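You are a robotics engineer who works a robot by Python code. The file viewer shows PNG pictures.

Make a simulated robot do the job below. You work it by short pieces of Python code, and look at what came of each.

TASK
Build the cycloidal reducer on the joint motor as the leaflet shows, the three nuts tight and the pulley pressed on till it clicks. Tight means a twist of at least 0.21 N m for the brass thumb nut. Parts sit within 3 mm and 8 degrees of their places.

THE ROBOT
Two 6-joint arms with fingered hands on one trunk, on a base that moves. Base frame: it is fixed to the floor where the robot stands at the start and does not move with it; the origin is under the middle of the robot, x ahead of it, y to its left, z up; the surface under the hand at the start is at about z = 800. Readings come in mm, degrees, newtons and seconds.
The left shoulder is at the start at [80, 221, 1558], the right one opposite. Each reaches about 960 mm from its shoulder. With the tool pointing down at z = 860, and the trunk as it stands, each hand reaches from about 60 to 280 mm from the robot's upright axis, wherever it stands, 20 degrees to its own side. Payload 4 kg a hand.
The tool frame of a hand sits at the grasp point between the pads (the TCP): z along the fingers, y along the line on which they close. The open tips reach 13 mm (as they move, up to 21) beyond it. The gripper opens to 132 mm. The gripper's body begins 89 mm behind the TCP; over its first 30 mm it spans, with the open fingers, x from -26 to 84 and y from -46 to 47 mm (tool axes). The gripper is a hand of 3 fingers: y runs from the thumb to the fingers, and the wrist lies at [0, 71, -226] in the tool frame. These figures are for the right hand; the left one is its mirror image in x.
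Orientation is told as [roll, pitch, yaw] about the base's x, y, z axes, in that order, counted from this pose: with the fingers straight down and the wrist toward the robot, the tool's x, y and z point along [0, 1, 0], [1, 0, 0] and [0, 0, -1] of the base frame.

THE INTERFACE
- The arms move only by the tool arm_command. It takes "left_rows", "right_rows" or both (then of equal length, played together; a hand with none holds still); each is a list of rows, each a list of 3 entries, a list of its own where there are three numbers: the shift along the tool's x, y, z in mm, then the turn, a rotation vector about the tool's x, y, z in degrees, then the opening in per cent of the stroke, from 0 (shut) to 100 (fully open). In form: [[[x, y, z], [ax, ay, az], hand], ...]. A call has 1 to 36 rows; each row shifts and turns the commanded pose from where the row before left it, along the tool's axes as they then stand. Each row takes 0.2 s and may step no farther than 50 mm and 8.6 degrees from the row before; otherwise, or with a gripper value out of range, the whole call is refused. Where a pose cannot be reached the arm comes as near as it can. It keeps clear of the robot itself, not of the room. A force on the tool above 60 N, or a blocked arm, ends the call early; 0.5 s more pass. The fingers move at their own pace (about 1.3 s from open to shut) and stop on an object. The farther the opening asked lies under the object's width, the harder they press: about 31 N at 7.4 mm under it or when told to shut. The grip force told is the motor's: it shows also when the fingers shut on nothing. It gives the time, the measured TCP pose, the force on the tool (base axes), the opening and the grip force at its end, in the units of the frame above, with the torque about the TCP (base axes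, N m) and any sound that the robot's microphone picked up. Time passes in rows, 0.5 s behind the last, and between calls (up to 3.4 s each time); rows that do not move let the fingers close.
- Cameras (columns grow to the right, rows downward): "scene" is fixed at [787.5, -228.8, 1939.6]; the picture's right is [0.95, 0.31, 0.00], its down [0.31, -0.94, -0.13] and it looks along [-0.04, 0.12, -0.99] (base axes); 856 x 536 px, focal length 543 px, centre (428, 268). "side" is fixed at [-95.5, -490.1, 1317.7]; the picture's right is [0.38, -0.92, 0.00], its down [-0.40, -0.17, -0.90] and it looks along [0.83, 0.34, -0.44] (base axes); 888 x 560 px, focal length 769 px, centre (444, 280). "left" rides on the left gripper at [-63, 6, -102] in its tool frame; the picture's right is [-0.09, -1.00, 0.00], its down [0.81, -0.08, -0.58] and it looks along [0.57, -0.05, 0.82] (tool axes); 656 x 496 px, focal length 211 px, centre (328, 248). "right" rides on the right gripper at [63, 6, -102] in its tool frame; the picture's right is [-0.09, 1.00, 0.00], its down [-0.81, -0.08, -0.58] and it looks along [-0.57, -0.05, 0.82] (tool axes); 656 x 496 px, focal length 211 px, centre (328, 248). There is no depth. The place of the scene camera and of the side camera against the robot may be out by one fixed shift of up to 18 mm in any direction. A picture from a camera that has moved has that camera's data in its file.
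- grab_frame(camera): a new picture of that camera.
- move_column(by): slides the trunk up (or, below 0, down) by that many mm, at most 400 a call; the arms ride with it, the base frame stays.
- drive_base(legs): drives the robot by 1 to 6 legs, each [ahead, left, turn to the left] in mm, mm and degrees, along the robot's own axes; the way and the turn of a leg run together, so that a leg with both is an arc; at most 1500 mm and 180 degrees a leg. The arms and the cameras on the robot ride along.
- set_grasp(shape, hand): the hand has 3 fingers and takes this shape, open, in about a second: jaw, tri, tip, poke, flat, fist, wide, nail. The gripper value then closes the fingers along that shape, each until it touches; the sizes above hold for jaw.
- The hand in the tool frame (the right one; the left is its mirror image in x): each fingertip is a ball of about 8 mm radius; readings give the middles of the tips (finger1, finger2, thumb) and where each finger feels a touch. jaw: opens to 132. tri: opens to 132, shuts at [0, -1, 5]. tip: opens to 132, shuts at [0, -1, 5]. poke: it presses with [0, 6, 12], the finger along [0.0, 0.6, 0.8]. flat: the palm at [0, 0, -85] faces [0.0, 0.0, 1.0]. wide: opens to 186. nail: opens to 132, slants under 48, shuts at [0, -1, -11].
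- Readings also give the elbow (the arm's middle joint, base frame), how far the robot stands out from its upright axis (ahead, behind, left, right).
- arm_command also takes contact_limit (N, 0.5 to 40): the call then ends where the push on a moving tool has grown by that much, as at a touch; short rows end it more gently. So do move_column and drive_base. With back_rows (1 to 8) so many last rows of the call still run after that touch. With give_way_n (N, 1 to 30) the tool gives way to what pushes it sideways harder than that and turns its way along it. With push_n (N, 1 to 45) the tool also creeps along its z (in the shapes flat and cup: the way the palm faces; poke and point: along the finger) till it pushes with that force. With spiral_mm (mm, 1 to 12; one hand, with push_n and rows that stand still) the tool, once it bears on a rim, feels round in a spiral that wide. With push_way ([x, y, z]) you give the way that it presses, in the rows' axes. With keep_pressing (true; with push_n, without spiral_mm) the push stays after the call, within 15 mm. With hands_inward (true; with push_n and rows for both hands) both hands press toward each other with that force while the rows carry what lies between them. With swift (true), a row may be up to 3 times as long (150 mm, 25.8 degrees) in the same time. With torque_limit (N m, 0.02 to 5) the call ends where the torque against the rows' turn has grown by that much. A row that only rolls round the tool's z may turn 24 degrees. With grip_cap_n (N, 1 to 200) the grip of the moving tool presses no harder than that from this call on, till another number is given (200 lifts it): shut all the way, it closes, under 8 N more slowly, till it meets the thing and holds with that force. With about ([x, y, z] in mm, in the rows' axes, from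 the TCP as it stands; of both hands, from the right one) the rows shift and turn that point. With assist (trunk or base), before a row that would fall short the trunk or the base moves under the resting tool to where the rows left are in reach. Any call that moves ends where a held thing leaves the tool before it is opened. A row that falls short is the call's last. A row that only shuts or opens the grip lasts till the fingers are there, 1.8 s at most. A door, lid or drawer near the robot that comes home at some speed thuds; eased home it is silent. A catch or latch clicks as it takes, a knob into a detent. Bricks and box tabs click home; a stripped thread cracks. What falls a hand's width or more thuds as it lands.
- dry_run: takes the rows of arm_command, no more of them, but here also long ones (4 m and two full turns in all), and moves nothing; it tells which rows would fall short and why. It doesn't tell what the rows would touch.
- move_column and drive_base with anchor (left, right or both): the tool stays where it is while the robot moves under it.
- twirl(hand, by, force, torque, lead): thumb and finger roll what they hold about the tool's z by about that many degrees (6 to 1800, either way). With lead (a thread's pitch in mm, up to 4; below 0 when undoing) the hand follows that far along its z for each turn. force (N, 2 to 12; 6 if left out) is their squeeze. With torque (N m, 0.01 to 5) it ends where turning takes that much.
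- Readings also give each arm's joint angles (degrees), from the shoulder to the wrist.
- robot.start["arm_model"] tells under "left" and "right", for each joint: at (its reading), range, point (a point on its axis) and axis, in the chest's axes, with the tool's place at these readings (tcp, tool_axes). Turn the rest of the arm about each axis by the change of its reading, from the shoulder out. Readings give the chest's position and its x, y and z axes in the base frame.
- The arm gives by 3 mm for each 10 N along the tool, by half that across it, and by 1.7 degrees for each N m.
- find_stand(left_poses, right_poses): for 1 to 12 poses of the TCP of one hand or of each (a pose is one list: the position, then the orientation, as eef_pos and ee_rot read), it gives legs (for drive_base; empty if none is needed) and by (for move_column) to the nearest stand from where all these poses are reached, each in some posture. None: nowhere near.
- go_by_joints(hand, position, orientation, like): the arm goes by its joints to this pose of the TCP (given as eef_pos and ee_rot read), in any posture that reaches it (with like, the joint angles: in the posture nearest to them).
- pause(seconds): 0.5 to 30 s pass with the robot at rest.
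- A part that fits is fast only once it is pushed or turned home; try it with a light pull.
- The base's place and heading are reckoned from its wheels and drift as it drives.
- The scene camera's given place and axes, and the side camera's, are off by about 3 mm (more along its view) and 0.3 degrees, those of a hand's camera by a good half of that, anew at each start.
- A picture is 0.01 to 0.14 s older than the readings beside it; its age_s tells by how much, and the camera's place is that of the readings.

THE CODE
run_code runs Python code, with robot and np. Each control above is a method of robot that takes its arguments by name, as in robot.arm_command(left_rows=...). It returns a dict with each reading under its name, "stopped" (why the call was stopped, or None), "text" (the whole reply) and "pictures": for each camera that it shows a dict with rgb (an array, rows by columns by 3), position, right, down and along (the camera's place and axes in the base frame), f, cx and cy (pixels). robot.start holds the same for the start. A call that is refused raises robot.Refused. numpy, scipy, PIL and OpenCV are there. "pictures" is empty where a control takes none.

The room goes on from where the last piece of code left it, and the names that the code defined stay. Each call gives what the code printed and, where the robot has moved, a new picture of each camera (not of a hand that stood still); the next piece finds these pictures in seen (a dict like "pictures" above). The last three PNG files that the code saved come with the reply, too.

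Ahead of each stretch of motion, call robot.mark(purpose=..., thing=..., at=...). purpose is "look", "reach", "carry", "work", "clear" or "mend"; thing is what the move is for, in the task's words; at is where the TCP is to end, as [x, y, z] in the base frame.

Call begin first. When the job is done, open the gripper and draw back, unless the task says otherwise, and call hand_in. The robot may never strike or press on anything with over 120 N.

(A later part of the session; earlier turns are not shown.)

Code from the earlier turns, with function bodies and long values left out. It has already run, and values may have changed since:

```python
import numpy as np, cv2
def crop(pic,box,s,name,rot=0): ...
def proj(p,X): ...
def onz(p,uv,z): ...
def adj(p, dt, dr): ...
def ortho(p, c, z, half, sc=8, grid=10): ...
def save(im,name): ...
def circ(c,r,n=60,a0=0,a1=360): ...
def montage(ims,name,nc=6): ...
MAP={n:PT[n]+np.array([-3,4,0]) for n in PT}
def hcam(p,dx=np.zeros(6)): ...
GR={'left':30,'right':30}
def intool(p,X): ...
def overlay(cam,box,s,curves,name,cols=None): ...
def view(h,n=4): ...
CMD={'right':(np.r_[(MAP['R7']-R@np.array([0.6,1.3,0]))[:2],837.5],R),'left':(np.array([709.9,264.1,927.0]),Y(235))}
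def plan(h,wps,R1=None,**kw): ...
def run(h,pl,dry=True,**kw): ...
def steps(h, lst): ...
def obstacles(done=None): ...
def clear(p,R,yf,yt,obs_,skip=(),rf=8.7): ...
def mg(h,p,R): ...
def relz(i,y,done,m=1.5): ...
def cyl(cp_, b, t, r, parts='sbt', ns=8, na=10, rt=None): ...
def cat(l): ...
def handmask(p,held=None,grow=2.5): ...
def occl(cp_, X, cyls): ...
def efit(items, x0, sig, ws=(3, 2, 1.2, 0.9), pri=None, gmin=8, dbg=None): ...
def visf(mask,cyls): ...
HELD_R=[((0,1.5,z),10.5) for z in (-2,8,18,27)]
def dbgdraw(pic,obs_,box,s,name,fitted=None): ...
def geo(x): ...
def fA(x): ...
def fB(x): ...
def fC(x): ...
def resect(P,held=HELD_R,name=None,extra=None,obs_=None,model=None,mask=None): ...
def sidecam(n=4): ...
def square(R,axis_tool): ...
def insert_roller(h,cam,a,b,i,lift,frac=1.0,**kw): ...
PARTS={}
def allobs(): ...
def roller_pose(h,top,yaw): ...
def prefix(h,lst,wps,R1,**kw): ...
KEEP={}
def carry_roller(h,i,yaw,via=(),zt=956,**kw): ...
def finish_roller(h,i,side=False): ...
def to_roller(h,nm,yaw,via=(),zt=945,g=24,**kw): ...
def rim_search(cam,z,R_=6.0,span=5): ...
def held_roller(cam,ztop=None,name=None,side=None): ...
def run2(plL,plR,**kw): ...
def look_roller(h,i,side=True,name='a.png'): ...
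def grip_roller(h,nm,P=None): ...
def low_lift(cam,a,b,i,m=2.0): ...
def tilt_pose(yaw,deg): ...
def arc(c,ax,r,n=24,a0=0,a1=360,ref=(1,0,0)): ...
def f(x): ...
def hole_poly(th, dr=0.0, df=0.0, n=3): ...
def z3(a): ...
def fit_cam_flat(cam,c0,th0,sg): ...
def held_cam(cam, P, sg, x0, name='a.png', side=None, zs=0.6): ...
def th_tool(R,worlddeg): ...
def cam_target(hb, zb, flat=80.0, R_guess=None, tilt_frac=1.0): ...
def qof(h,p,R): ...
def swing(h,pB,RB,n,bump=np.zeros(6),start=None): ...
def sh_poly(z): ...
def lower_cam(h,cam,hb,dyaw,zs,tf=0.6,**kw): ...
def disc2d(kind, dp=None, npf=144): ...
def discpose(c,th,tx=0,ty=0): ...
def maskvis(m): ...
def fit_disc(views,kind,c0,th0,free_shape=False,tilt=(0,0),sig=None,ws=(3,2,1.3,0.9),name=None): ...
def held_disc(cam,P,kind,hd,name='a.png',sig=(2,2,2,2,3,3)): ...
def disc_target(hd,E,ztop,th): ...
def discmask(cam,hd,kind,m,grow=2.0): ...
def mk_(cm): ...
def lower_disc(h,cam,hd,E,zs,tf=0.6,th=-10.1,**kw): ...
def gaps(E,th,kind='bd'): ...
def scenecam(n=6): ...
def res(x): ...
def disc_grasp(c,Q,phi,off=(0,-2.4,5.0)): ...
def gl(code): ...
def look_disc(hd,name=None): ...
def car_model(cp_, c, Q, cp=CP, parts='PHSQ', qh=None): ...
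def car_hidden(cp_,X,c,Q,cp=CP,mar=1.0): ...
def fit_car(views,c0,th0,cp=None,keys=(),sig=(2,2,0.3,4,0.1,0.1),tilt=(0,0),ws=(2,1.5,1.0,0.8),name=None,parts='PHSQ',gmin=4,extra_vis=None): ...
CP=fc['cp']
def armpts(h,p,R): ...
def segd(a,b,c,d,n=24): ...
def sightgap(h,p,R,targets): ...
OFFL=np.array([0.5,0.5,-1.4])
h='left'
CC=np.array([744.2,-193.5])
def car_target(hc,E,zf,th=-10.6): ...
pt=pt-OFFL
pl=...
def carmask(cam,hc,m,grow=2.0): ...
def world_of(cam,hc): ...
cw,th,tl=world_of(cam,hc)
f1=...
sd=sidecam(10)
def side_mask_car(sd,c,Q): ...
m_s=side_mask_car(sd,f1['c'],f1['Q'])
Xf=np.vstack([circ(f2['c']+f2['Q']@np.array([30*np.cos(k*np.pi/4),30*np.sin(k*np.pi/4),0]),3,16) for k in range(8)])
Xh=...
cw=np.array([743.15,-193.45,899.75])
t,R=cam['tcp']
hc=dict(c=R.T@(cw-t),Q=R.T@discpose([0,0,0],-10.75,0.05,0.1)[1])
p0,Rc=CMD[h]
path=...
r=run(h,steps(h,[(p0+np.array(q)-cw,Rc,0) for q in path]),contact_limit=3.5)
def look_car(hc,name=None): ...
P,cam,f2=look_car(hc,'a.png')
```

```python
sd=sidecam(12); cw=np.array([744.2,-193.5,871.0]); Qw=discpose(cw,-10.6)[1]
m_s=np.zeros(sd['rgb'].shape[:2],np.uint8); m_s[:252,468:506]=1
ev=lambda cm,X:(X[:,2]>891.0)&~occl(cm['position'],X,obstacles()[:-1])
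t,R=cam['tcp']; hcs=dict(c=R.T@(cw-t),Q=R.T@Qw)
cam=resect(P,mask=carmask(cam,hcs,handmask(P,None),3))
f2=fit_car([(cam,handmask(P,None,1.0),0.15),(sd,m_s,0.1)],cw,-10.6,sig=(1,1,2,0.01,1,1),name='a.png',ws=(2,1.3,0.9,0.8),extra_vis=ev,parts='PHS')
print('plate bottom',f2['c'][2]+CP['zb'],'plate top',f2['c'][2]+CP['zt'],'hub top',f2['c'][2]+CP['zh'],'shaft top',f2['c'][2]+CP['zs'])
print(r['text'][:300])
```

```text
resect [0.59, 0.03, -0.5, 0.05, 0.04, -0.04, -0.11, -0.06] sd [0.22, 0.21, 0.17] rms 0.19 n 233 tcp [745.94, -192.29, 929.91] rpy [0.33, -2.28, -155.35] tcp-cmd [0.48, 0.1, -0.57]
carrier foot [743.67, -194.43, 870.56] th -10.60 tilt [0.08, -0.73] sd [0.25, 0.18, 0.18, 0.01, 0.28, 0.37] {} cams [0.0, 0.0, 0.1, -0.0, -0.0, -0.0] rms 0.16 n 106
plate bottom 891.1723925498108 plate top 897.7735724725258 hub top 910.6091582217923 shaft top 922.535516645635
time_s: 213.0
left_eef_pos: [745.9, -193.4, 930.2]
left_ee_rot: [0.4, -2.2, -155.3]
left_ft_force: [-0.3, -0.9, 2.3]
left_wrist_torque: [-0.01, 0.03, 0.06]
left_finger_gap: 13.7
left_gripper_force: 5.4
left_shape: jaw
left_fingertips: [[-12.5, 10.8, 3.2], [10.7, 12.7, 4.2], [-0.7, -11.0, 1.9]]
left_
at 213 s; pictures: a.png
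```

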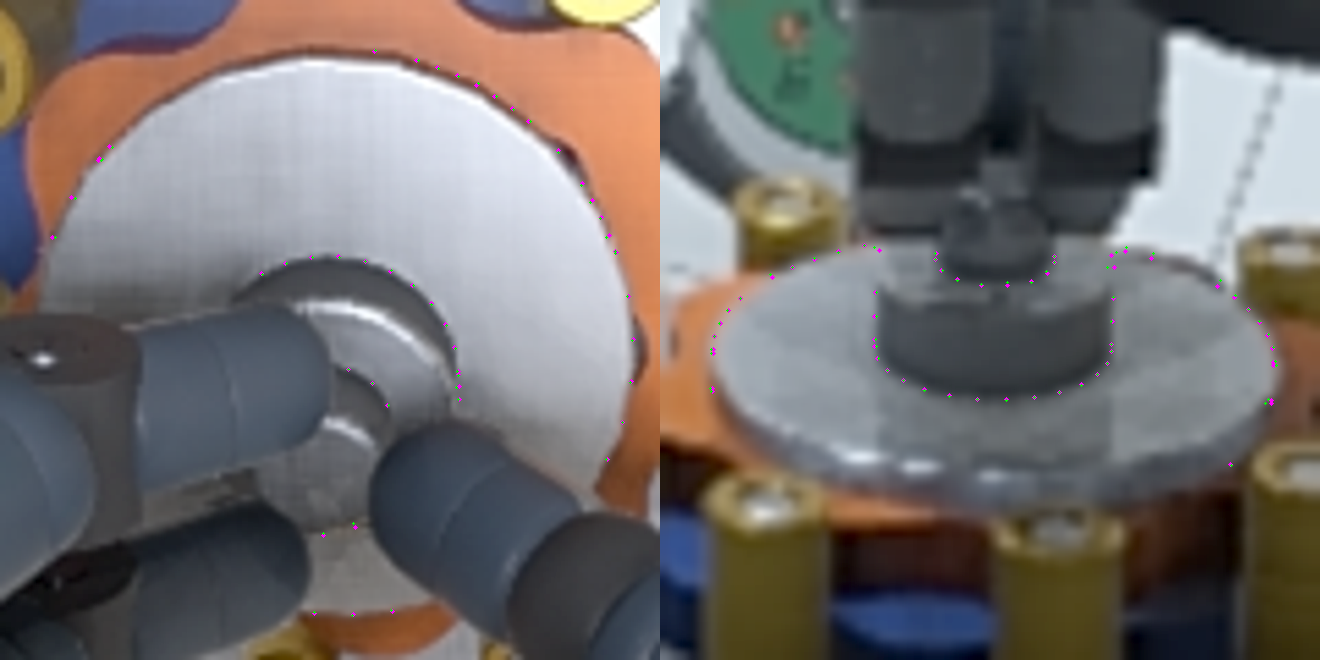

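```python
CARS=f2
KEEP['sideL']=sidecam(16); KEEP['sceneL']=scenecam(16)
sdL,scL=KEEP['sideL'],KEEP['sceneL']
crop(sdL,(190,245,255,290),18,'a.png')
crop(sdL,(262,215,400,290),11,'b.png')
save(ortho(scL,[856,99],820,105,5,20),'c.png')
```

```text
at 213 s; pictures: a.png, b.png, c.png
```

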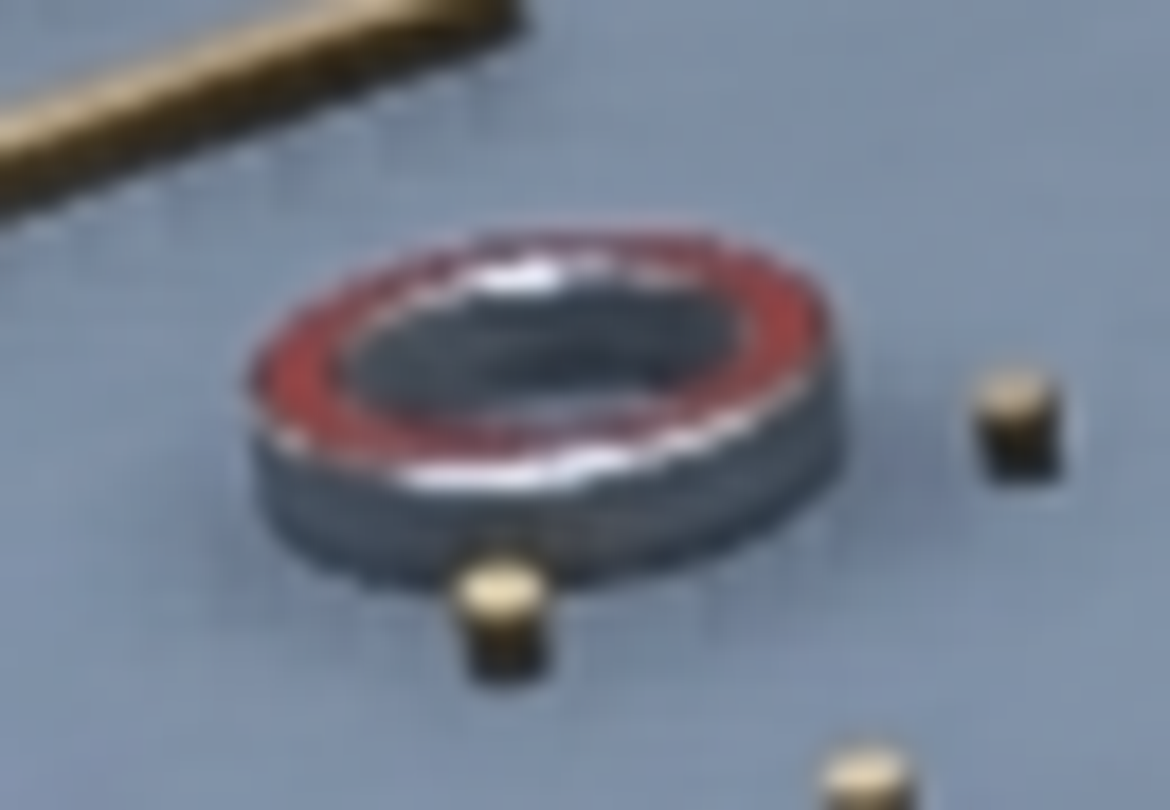

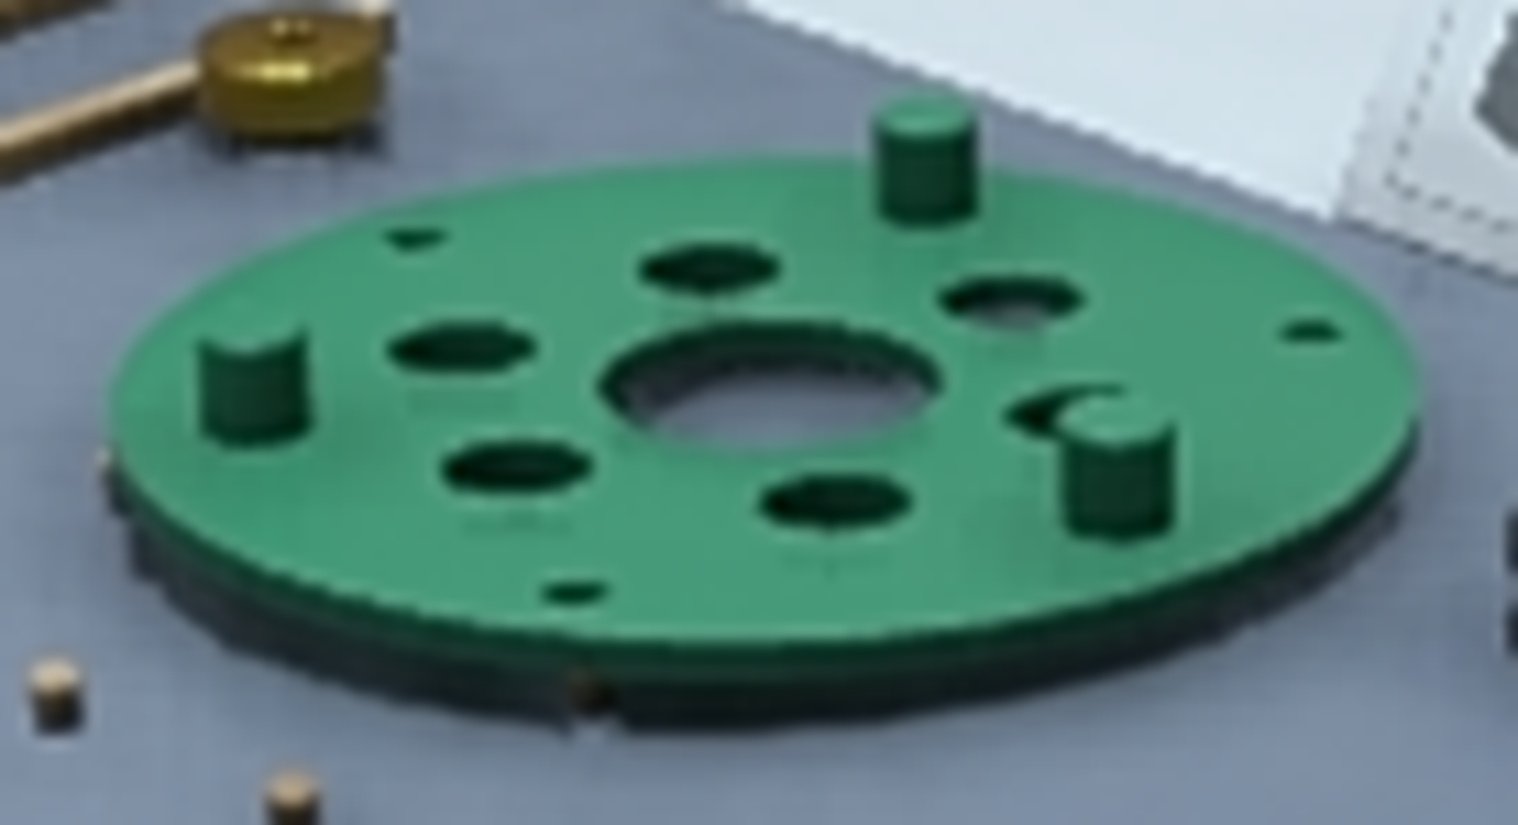

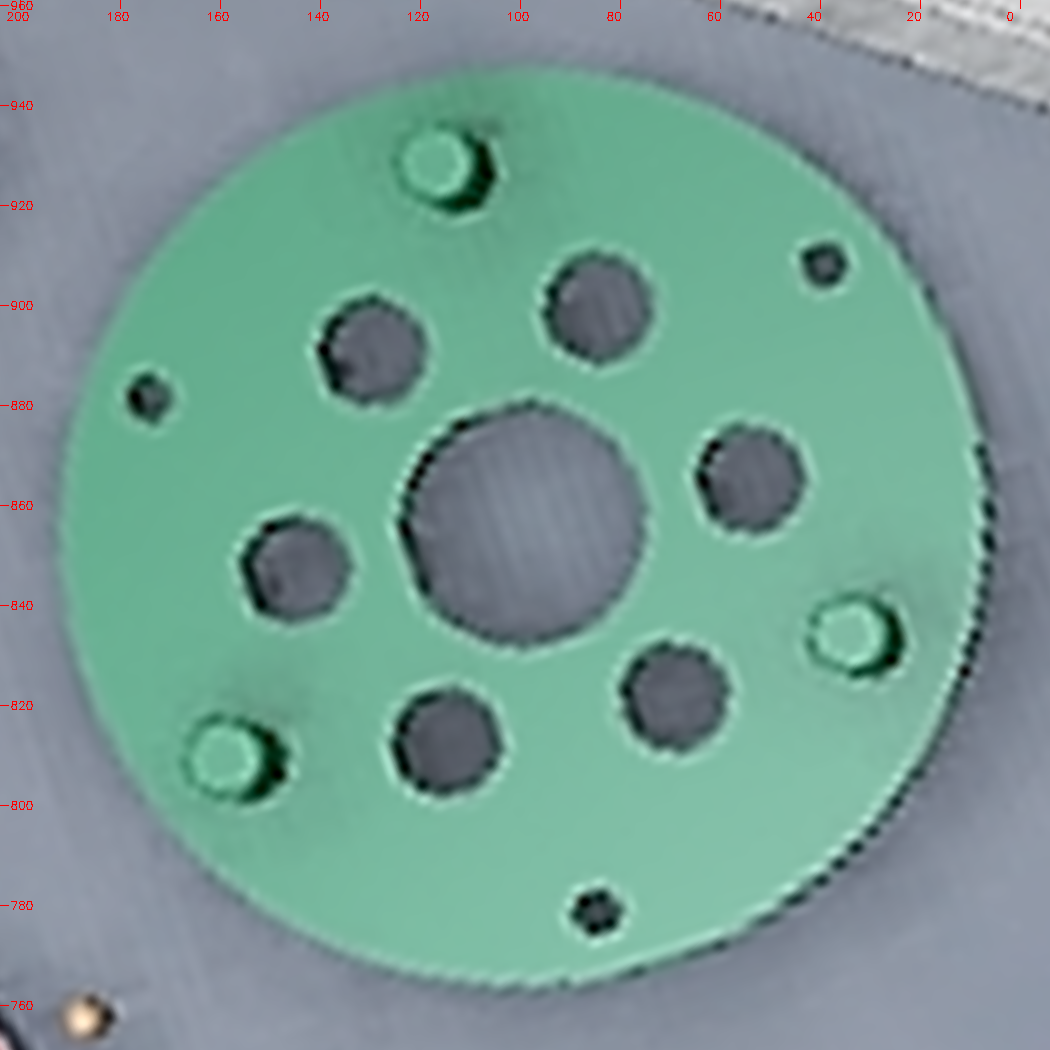

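```python
def ring_model(cp_,c,Q,ro,ri,hh,ch=0.4,inner=True):
    # c: centre of the top face
    up=Q[:,2]; l=[cyl(cp_,c-up*hh,c-up*ch,ro,'sbt',4,26)]
    if inner:
        v=cp_-c; v=v-up*(v@up)
        l.append(arc(c-up*ch,up,ri,20,-80,80,ref=v))
    return cat(l)
def fit_ring(views,c0,dims,sig=(2,2,0.5,0.2,0.2),dsig=(0.01,0.01,0.01),tilt=(0,0),ws=(2,1.5,1,0.8),name=None,inner=True,ev=None,model=ring_model,gmin=4,label='ring'):
    nv=len(views); nd=len(dims)
    def geom(x):
        c,Q=discpose(np.array(c0)+x[:3],0,tilt[0]+x[3],tilt[1]+x[4]); return c,Q,np.array(dims)+x[5:5+nd]
    def mkf(k):
        def f(x):
            c,Q,d=geom(x); cam=adj(views[k][0],x[5+nd+3*k:8+nd+3*k],np.zeros(3))
            return (cam,*(model(cam['position'],c,Q,*d,inner=inner) if model is ring_model else model(cam['position'],c,Q,*d)))
        return f
    def mkv(k):
        def vis(cam,X,uv):
            m=views[k][1]; ok=np.ones(len(X),bool) if ev is None else ev(cam,X)
            return ok if m is None else ok&(m[uv[:,1].astype(int),uv[:,0].astype(int)]==0)
        return vis
    items=[(v[0],mkf(k),mkv(k)) for k,v in enumerate(views)]
    sg=list(sig)+list(dsig)+sum([[v[2]]*3 for v in views],[]); dbg=[]
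    x,sx,e,n=efit(items,np.zeros(len(sg)),sg,ws=ws,dbg=dbg,gmin=gmin); c,Q,d=geom(x)
    print(label,'top',np.round(c,2).tolist(),'tilt',np.round(np.array(tilt)+x[3:5],2).tolist(),'sd',np.round(sx[:5],2).tolist(),'dims',np.round(d,2).tolist(),'cams',np.round(x[5+nd:],1).tolist(),'rms %.2f n %d'%(e,n))
    if name:
        ims=[]
        for k,v in enumerate(views):
            cm,X,T=items[k][1](x); uv=proj(cm,X); u,w=((uv.min(0)+uv.max(0))/2).astype(int); hs=int((uv.max(0)-uv.min(0)).max()/2+6)
            ims.append(cv2.resize(dbgdraw(v[0],dbg[k],(u-hs,w-hs,u+hs,w+hs),330/hs,None,(cm,X,T)),(660,660)))
        montage(ims,name,min(3,len(ims)))
    return dict(c=c,Q=Q,tl=np.array(tilt)+x[3:5],d=d)
for k in ('R1','R2'):
    print(k,proj(hcam(KEEP[k]),MAP['brg']),hcam(KEEP[k])['position'])
vs=[(sdL,None,0.2),(scL,None,0.2)]+[(hcam(KEEP[k]),handmask(KEEP[k],HELD_R,1.5),0.9) for k in ('R1','R2')]
fb=fit_ring(vs,MAP['brg'],(24,16,11.8),dsig=(1,1,1),sig=(2,2,1,0.1,0.1),name='a.png',label='bearing')
```

```text
R1 [232.4 244. ] [640.6 263.7 939.8]
R2 [245.6 274.4] [675.1 334.5 939.8]
bearing top [740.31, 223.23, 822.12] tilt [-0.01, -0.01] sd [0.24, 0.25, 0.3, 0.1, 0.1] dims [23.05, 17.4, 12.4] cams [0.1, -0.1, -0.0, 0.0, 0.1, 0.0, 0.0, 0.0, 0.0, -1.7, -0.3, -1.1] rms 0.17 n 169
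at 213 s; pictures: a.png
```

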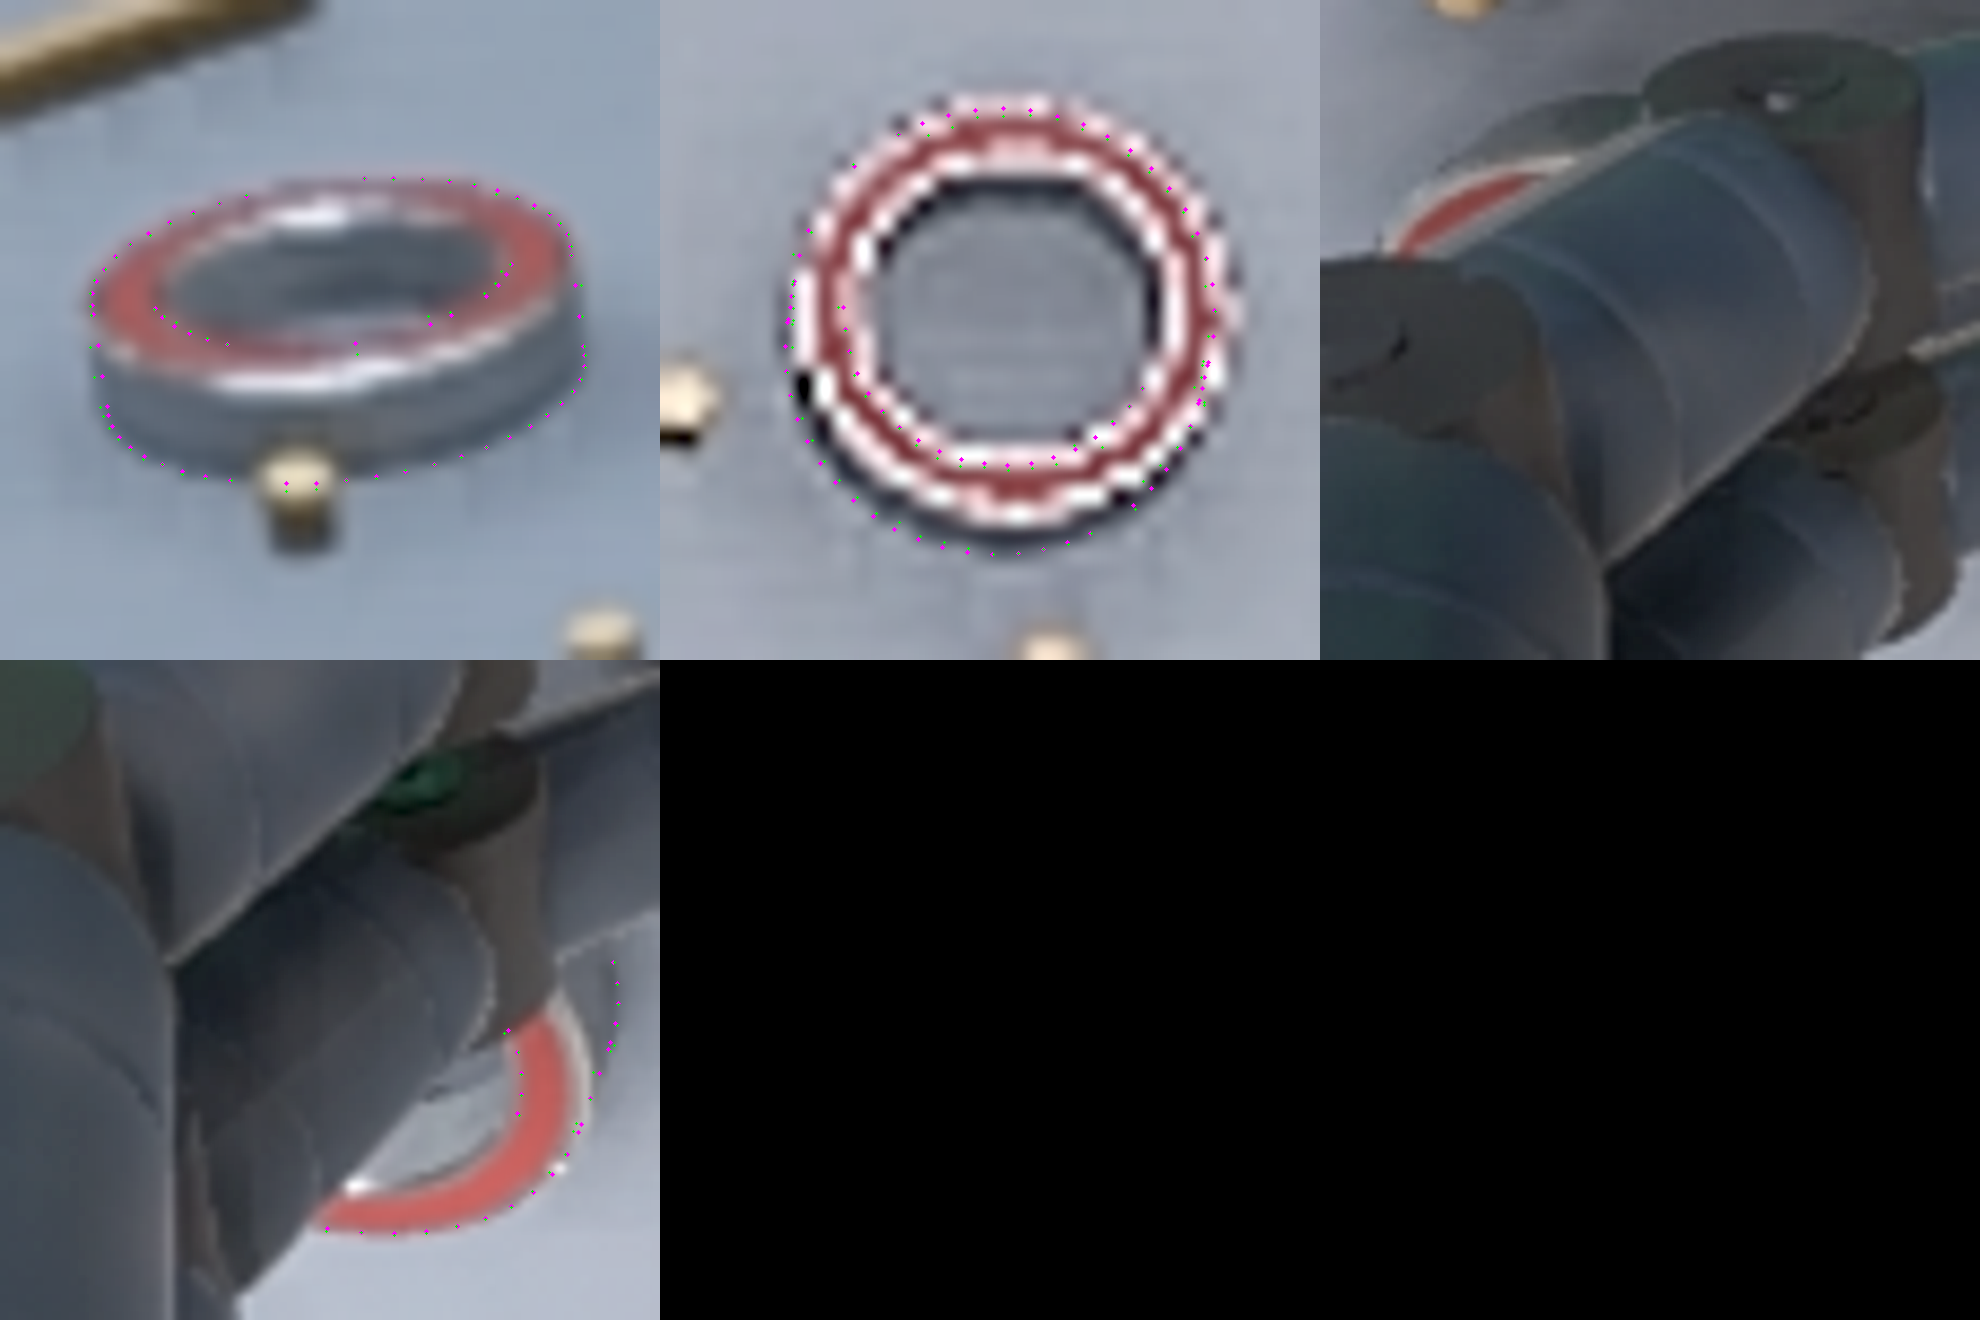

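```python
h='left'
BR=np.array([740.5,223.5,822.0]); PARTS.pop('brg',None)
RgB=tilt_pose(253,1.2); pgB=BR-RgB@np.array([0,0.5,4.2])-OFFL; phB=pgB+[0,0,26]
p0,Rc=CMD[h]; g0=GR[h]; GR[h]=24
pl=plan(h,[np.r_[p0[:2],958],np.r_[p0[:2]*0.6+phB[:2]*0.4,958],np.r_[phB[:2]+[0,-20],900],phB],RgB,g=47,g_win=(0.2,0.8),fillet=[14,60,35],rot_win=(0.15,0.9),vmax=300,acc=500)
GR[h]=g0
pl=([(p0,Rc,24)]+pl[0],pl[1])
for p,R,g in pl[0]:
    y=8+66*g/100
    print(np.round(p,1),round(g),'mg %.1f'%mg(h,p,R),clear(p,R,y,-y-1,allobs()+[(CC,8,900,923,'cshaft')],skip=('shaft',)))
robot.mark(purpose='reach',thing='bearing',at=[float(x) for x in pgB])
r=run(h,pl)
P=view(h); KEEP['b0']=P; cam=hcam(P); cam['tcp']=P['tcp']
crop(P,(250,140,410,280),8,'b.png')
fb1=fit_ring([(cam,handmask(P,None,1.0),0.01)],BR,(23.8,16.1,12),sig=(2,2,0.7,0.1,0.1),dsig=(0.5,0.5,0.2),ws=(3,2,1.3,0.9),name='a.png',label='bearing')
print('in tool',intool(P,fb1['c']))
```

```text
[ 745.5 -192.4  930.5] 24 mg 25.3 (np.float64(8.756313318459725), 'cshaft')
[ 745.5 -192.4  937.3] 24 mg 24.4 (np.float64(11.115831331991252), 'cshaft')
[ 745.4 -186.9  954.6] 24 mg 22.1 (np.float64(21.454800574347793), 'cshaft')
[ 745.  -158.1  958. ] 25 mg 20.3 (np.float64(24.253519688899733), 'cshaft')
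[ 744.5 -120.5  958. ] 27 mg 18.7 (np.float64(43.333218656721186), 't0')
[744.  -76.7 957.8] 30 mg 17.3 (np.float64(54.65444939680445), 'q1')
[743.4 -29.  953.8] 33 mg 17.0 (np.float64(80.55135277465095), 't0')
[742.7  20.2 945.4] 36 mg 17.9 (99, '')
[742.   68.8 934. ] 38 mg 19.8 (np.float64(94.4676150164856), 'cov')
[741.4 115.3 922.3] 41 mg 22.4 (np.float64(79.62474973287515), 'k1')
[740.8 157.7 911.6] 44 mg 25.1 (np.float64(78.64178951181592), 'cov')
[740.4 192.7 898.5] 46 mg 27.8 (np.float64(70.28174065228092), 'cov')
[740.2 212.6 877.2] 47 mg 30.6 (np.float64(57.77199658096971), 'cov')
[740.2 220.9 859.9] 47 mg 32.7 (np.float64(50.074950238897415), 'cov')
[740.2 223.6 853.6] 47 mg 33.9 (np.float64(48.4953893876871), 'cov')
t 217.3 left meas [742.1, 223.5, 852.3] rpy [-0.0, -1.6, -107.2] meas-aim [1.9, -0.0, -1.2] F [0.2, 0.6, 0.5] T [0.01, 0.0, 0.02] gap 61.1 grip 0.1 tips [[-11.3, 37.9, 4.7], [12.1, 38.5, 5.1], [-0.2, -40.5, 3.9]] 
bearing top [741.25, 223.94, 821.72] tilt [-0.0, 0.0] sd [0.3, 0.11, 0.66, 0.1, 0.1] dims [23.14, 15.84, 11.97] cams [-0.0, -0.0, 0.0] rms 0.22 n 76
in tool [-0.9 -1.  30.6]
at 217 s; pictures: scene, left, side, b.png, a.png
```

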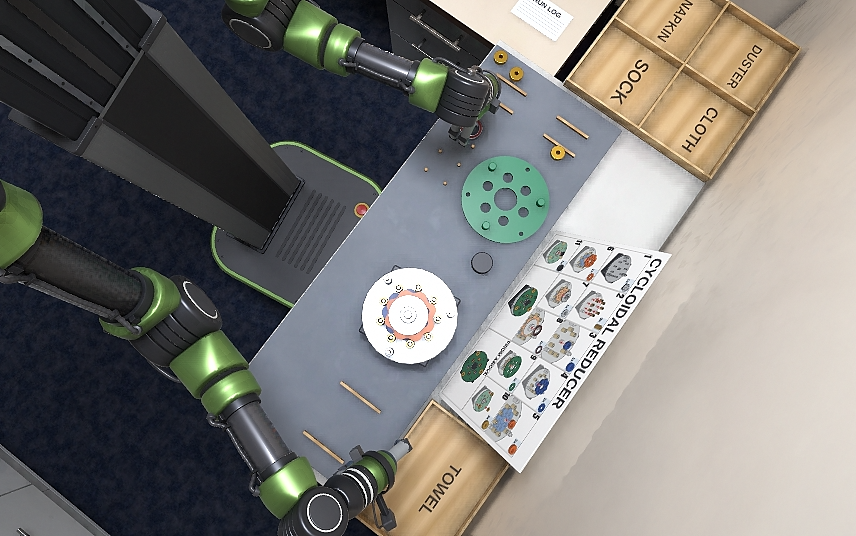

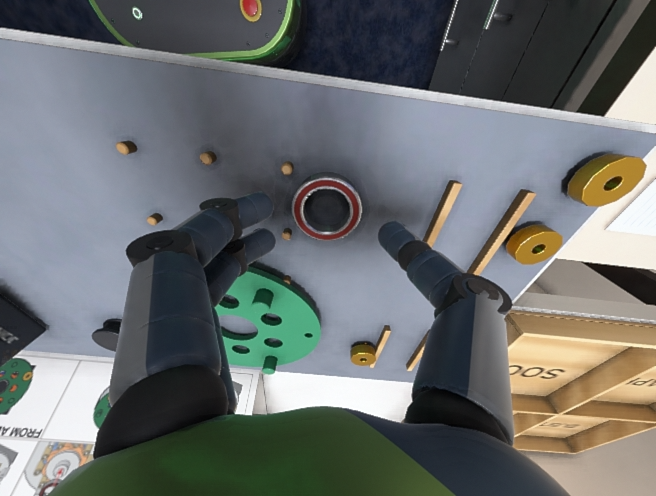

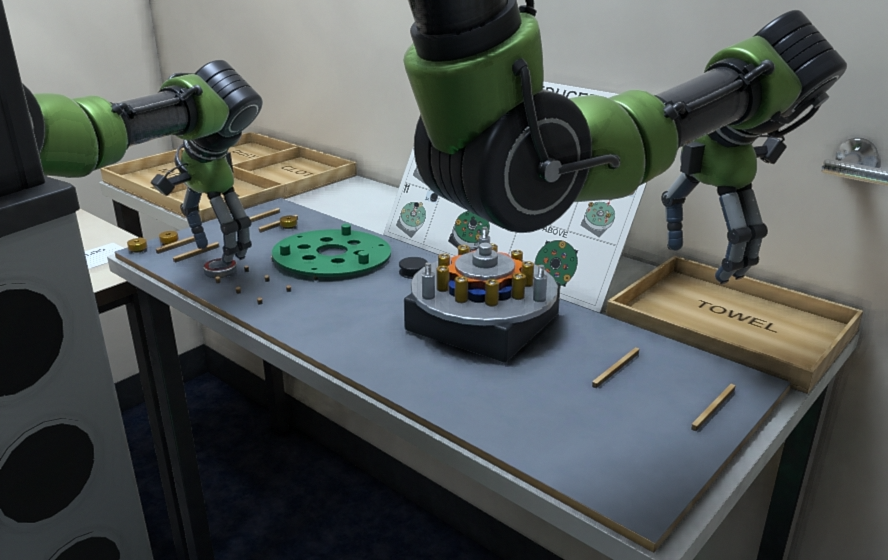

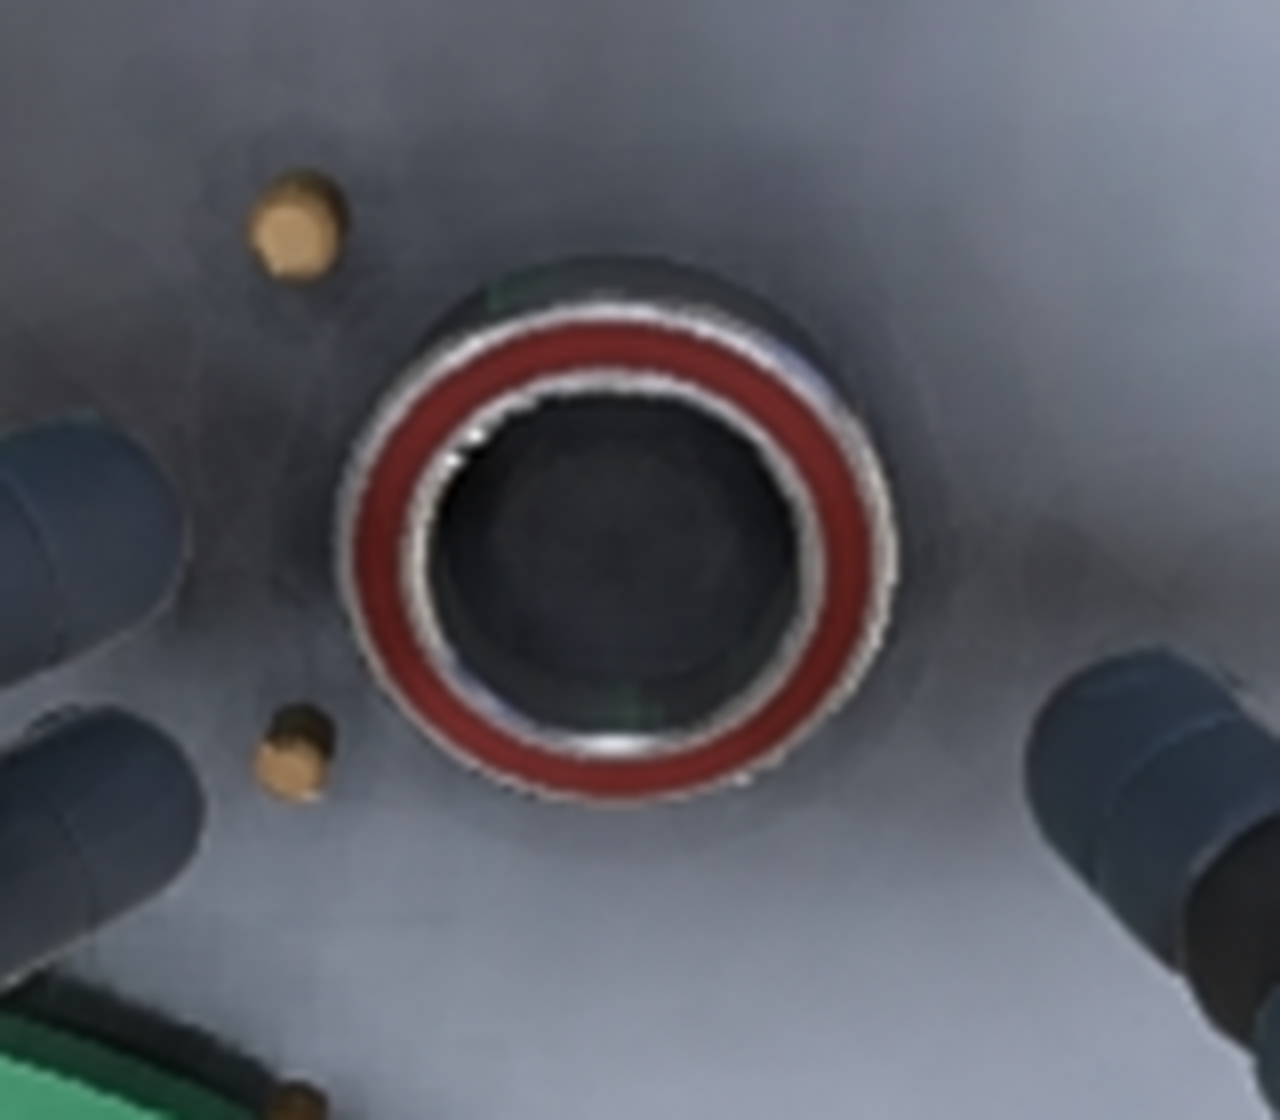

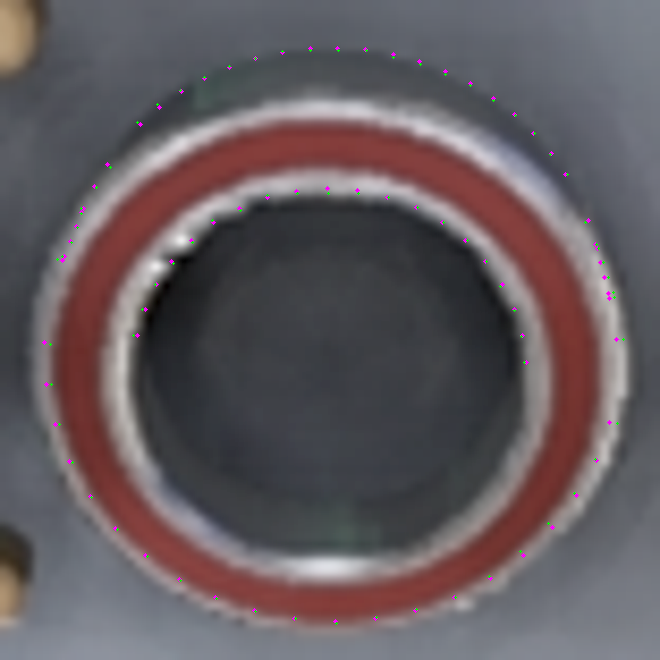

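```python
def redimg(cam):
    q={k:v for k,v in cam.items() if not k.startswith('_')}; a=cam['rgb'].astype(float)
    red=np.clip((a[...,0]-(a[...,1]+a[...,2])/2)*3+20,0,255); q['rgb']=np.repeat(red[...,None],3,2).astype(np.uint8); return q
def seal_model(cp_,c,Q,r1,r2): return cat([arc(c,Q[:,2],r1,48),arc(c,Q[:,2],r2,56)])
fs=fit_ring([(redimg(cam),handmask(P,None,1.0),0.01)],fb1['c'],(17.9,21.9),sig=(2,2,0.01,0.05,0.05),dsig=(0.6,0.6),ws=(1.6,1.2,0.9),name='a.png',model=seal_model,label='seal')
print('pegs in tool',[np.round(intool(P,onz(cam,np.array(uv)/8+[250,140],817)),1) for uv in ((292,238),(292,768))])
SEAL=fs['d']; bt=intool(P,fs['c']); print(bt)
t,R=P['tcp']; d=R@(bt-np.array([0,0.5,4.0])); p0=CMD[h][0]
lst=[(p0+d*[s2,s2,s],RgB,47) for s,s2 in ((0.15,0.4),(0.35,0.8),(0.55,1),(0.72,1),(0.85,1),(0.93,1),(0.98,1),(1.02,1),(1.05,1))]
r=run(h,steps(h,lst),contact_limit=2.5)
P=view(h); KEEP['b1']=P; cam=hcam(P); cam['tcp']=P['tcp']; t,R=P['tcp']
fs1=fit_ring([(redimg(cam),handmask(P,None,1.0),0.01)],fs['c'],SEAL,sig=(2,2,2,0.1,0.1),dsig=(0.02,0.02),ws=(2,1.5,1.2,0.9),name='b.png',model=seal_model,label='seal')
print('in tool',intool(P,fs1['c']))
```

```text
seal top [742.01, 223.43, 821.72] tilt [0.0, -0.0] sd [0.05, 0.05, 0.01, 0.05, 0.05] dims [18.29, 22.04] cams [-0.0, 0.0, -0.0] rms 0.06 n 104
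pegs in tool [array([-24.5,  26.9,  36.1]), array([25.2, 27.9, 36.1])]
[-0.  -0.7 30.6]
t 219.4 left meas [741.7, 223.7, 826.4] rpy [-0.1, -1.5, -107.1] meas-aim [1.4, -0.4, 0.7] F [-1.5, 0.1, 1.3] T [0.06, 0.01, 0.06] gap 60.9 grip 0.0 tips [[-11.3, 37.9, 4.7], [12.1, 38.5, 5.1], [-0.2, -40.5, 3.9]] STOP stopped in row 8 (left hand): the force on the tool changed by as much as was asked; the commanded pose now lies on the row's line, as far along as the tool got {'left_touch': [None, None, [1.3, -43.3, 14.0]], 'stopped in row 8 (left hand)': "the force on the tool changed by as much as was asked; the commanded pose now lies on the row's line, as far along as the tool got"}
seal top [741.13, 223.51, 821.41] tilt [-0.0, -0.0] sd [0.1, 0.05, 0.17, 0.1, 0.1] dims [18.29, 22.04] cams [0.0, -0.0, 0.0] rms 0.06 n 104
in tool [-0.5  0.2  4.9]
at 219 s; pictures: scene, left, side, a.png, b.png
```

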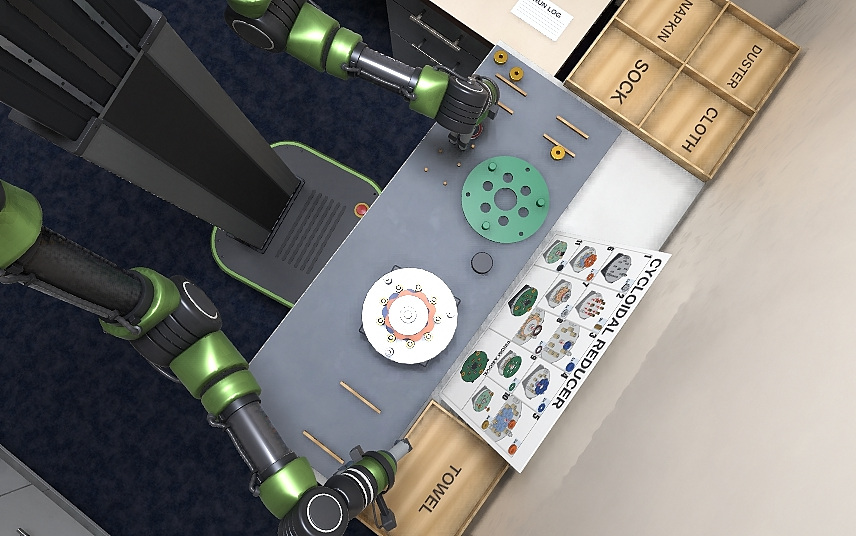

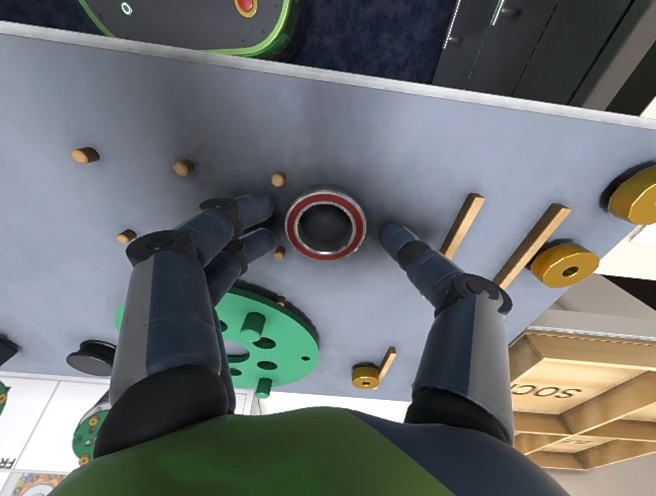

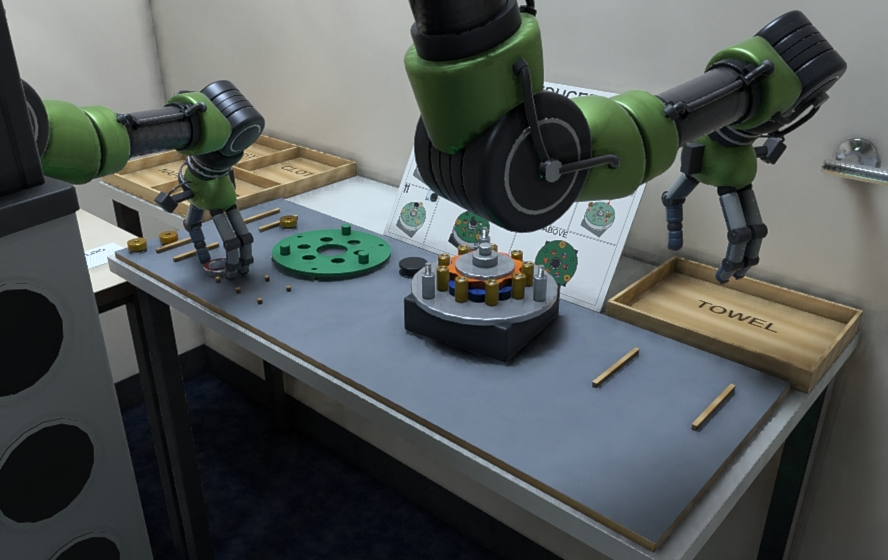

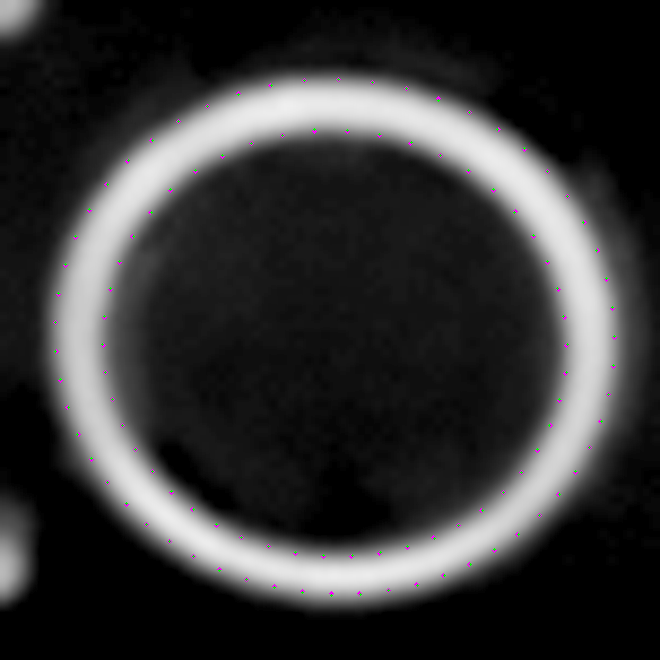

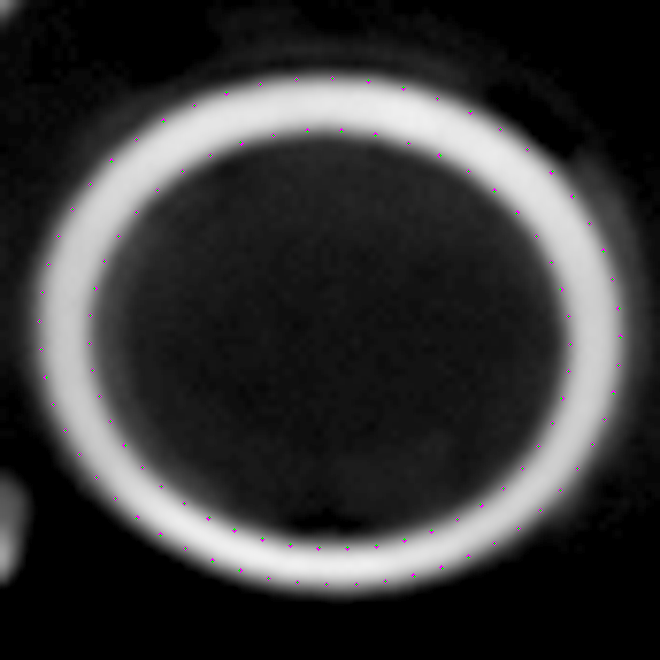

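```python
p1=CMD[h][0]+RgB@np.array([-0.8,-0.2,0])
r=run(h,steps(h,[(p1,RgB,42),(None,None,38),(None,None,0)]),grip_cap_n=6)
P=view(h); KEEP['b2']=P; cam=hcam(P); cam['tcp']=P['tcp']; t,R=P['tcp']
fs1=fit_ring([(redimg(cam),handmask(P,None,0.5),0.01)],fs1['c'],SEAL,sig=(2,2,2,2,2),dsig=(0.02,0.02),ws=(2,1.5,1.2,0.9),name=None,model=seal_model,label='seal')
print('in tool',intool(P,fs1['c']))
crop(P,(250,160,410,290),8,'b.png')
sd=sidecam(); crop(sd,(185,235,265,295),12,'a.png')
```

```text
t 222.0 left meas [739.9, 222.7, 827.4] rpy [-0.0, -1.7, -107.3] meas-aim [-1.1, -1.4, 1.1] F [-0.6, -0.5, 0.8] T [0.01, -0.04, -0.04] gap 42.0 grip 5.9 tips [[-12.4, 29.4, 5.5], [12.1, 29.8, 5.6], [0.4, -28.6, 4.1]] {'left_mean force': [0.05, 0.11, 0.1], 'left_touch': [[-8.5, 23.0, 5.9], [8.2, 22.6, 4.9], [0.5, -22.2, 3.7]], 'right_mean force': [-0.15, 0.02, 0.12]}
seal top [740.04, 222.1, 822.54] tilt [-0.09, -0.17] sd [0.14, 0.06, 0.28, 0.39, 0.4] dims [18.29, 22.04] cams [0.0, 0.0, -0.0] rms 0.07 n 99
in tool [0.3 0.4 4.9]
at 222 s; pictures: scene, left, side, b.png, a.png
```

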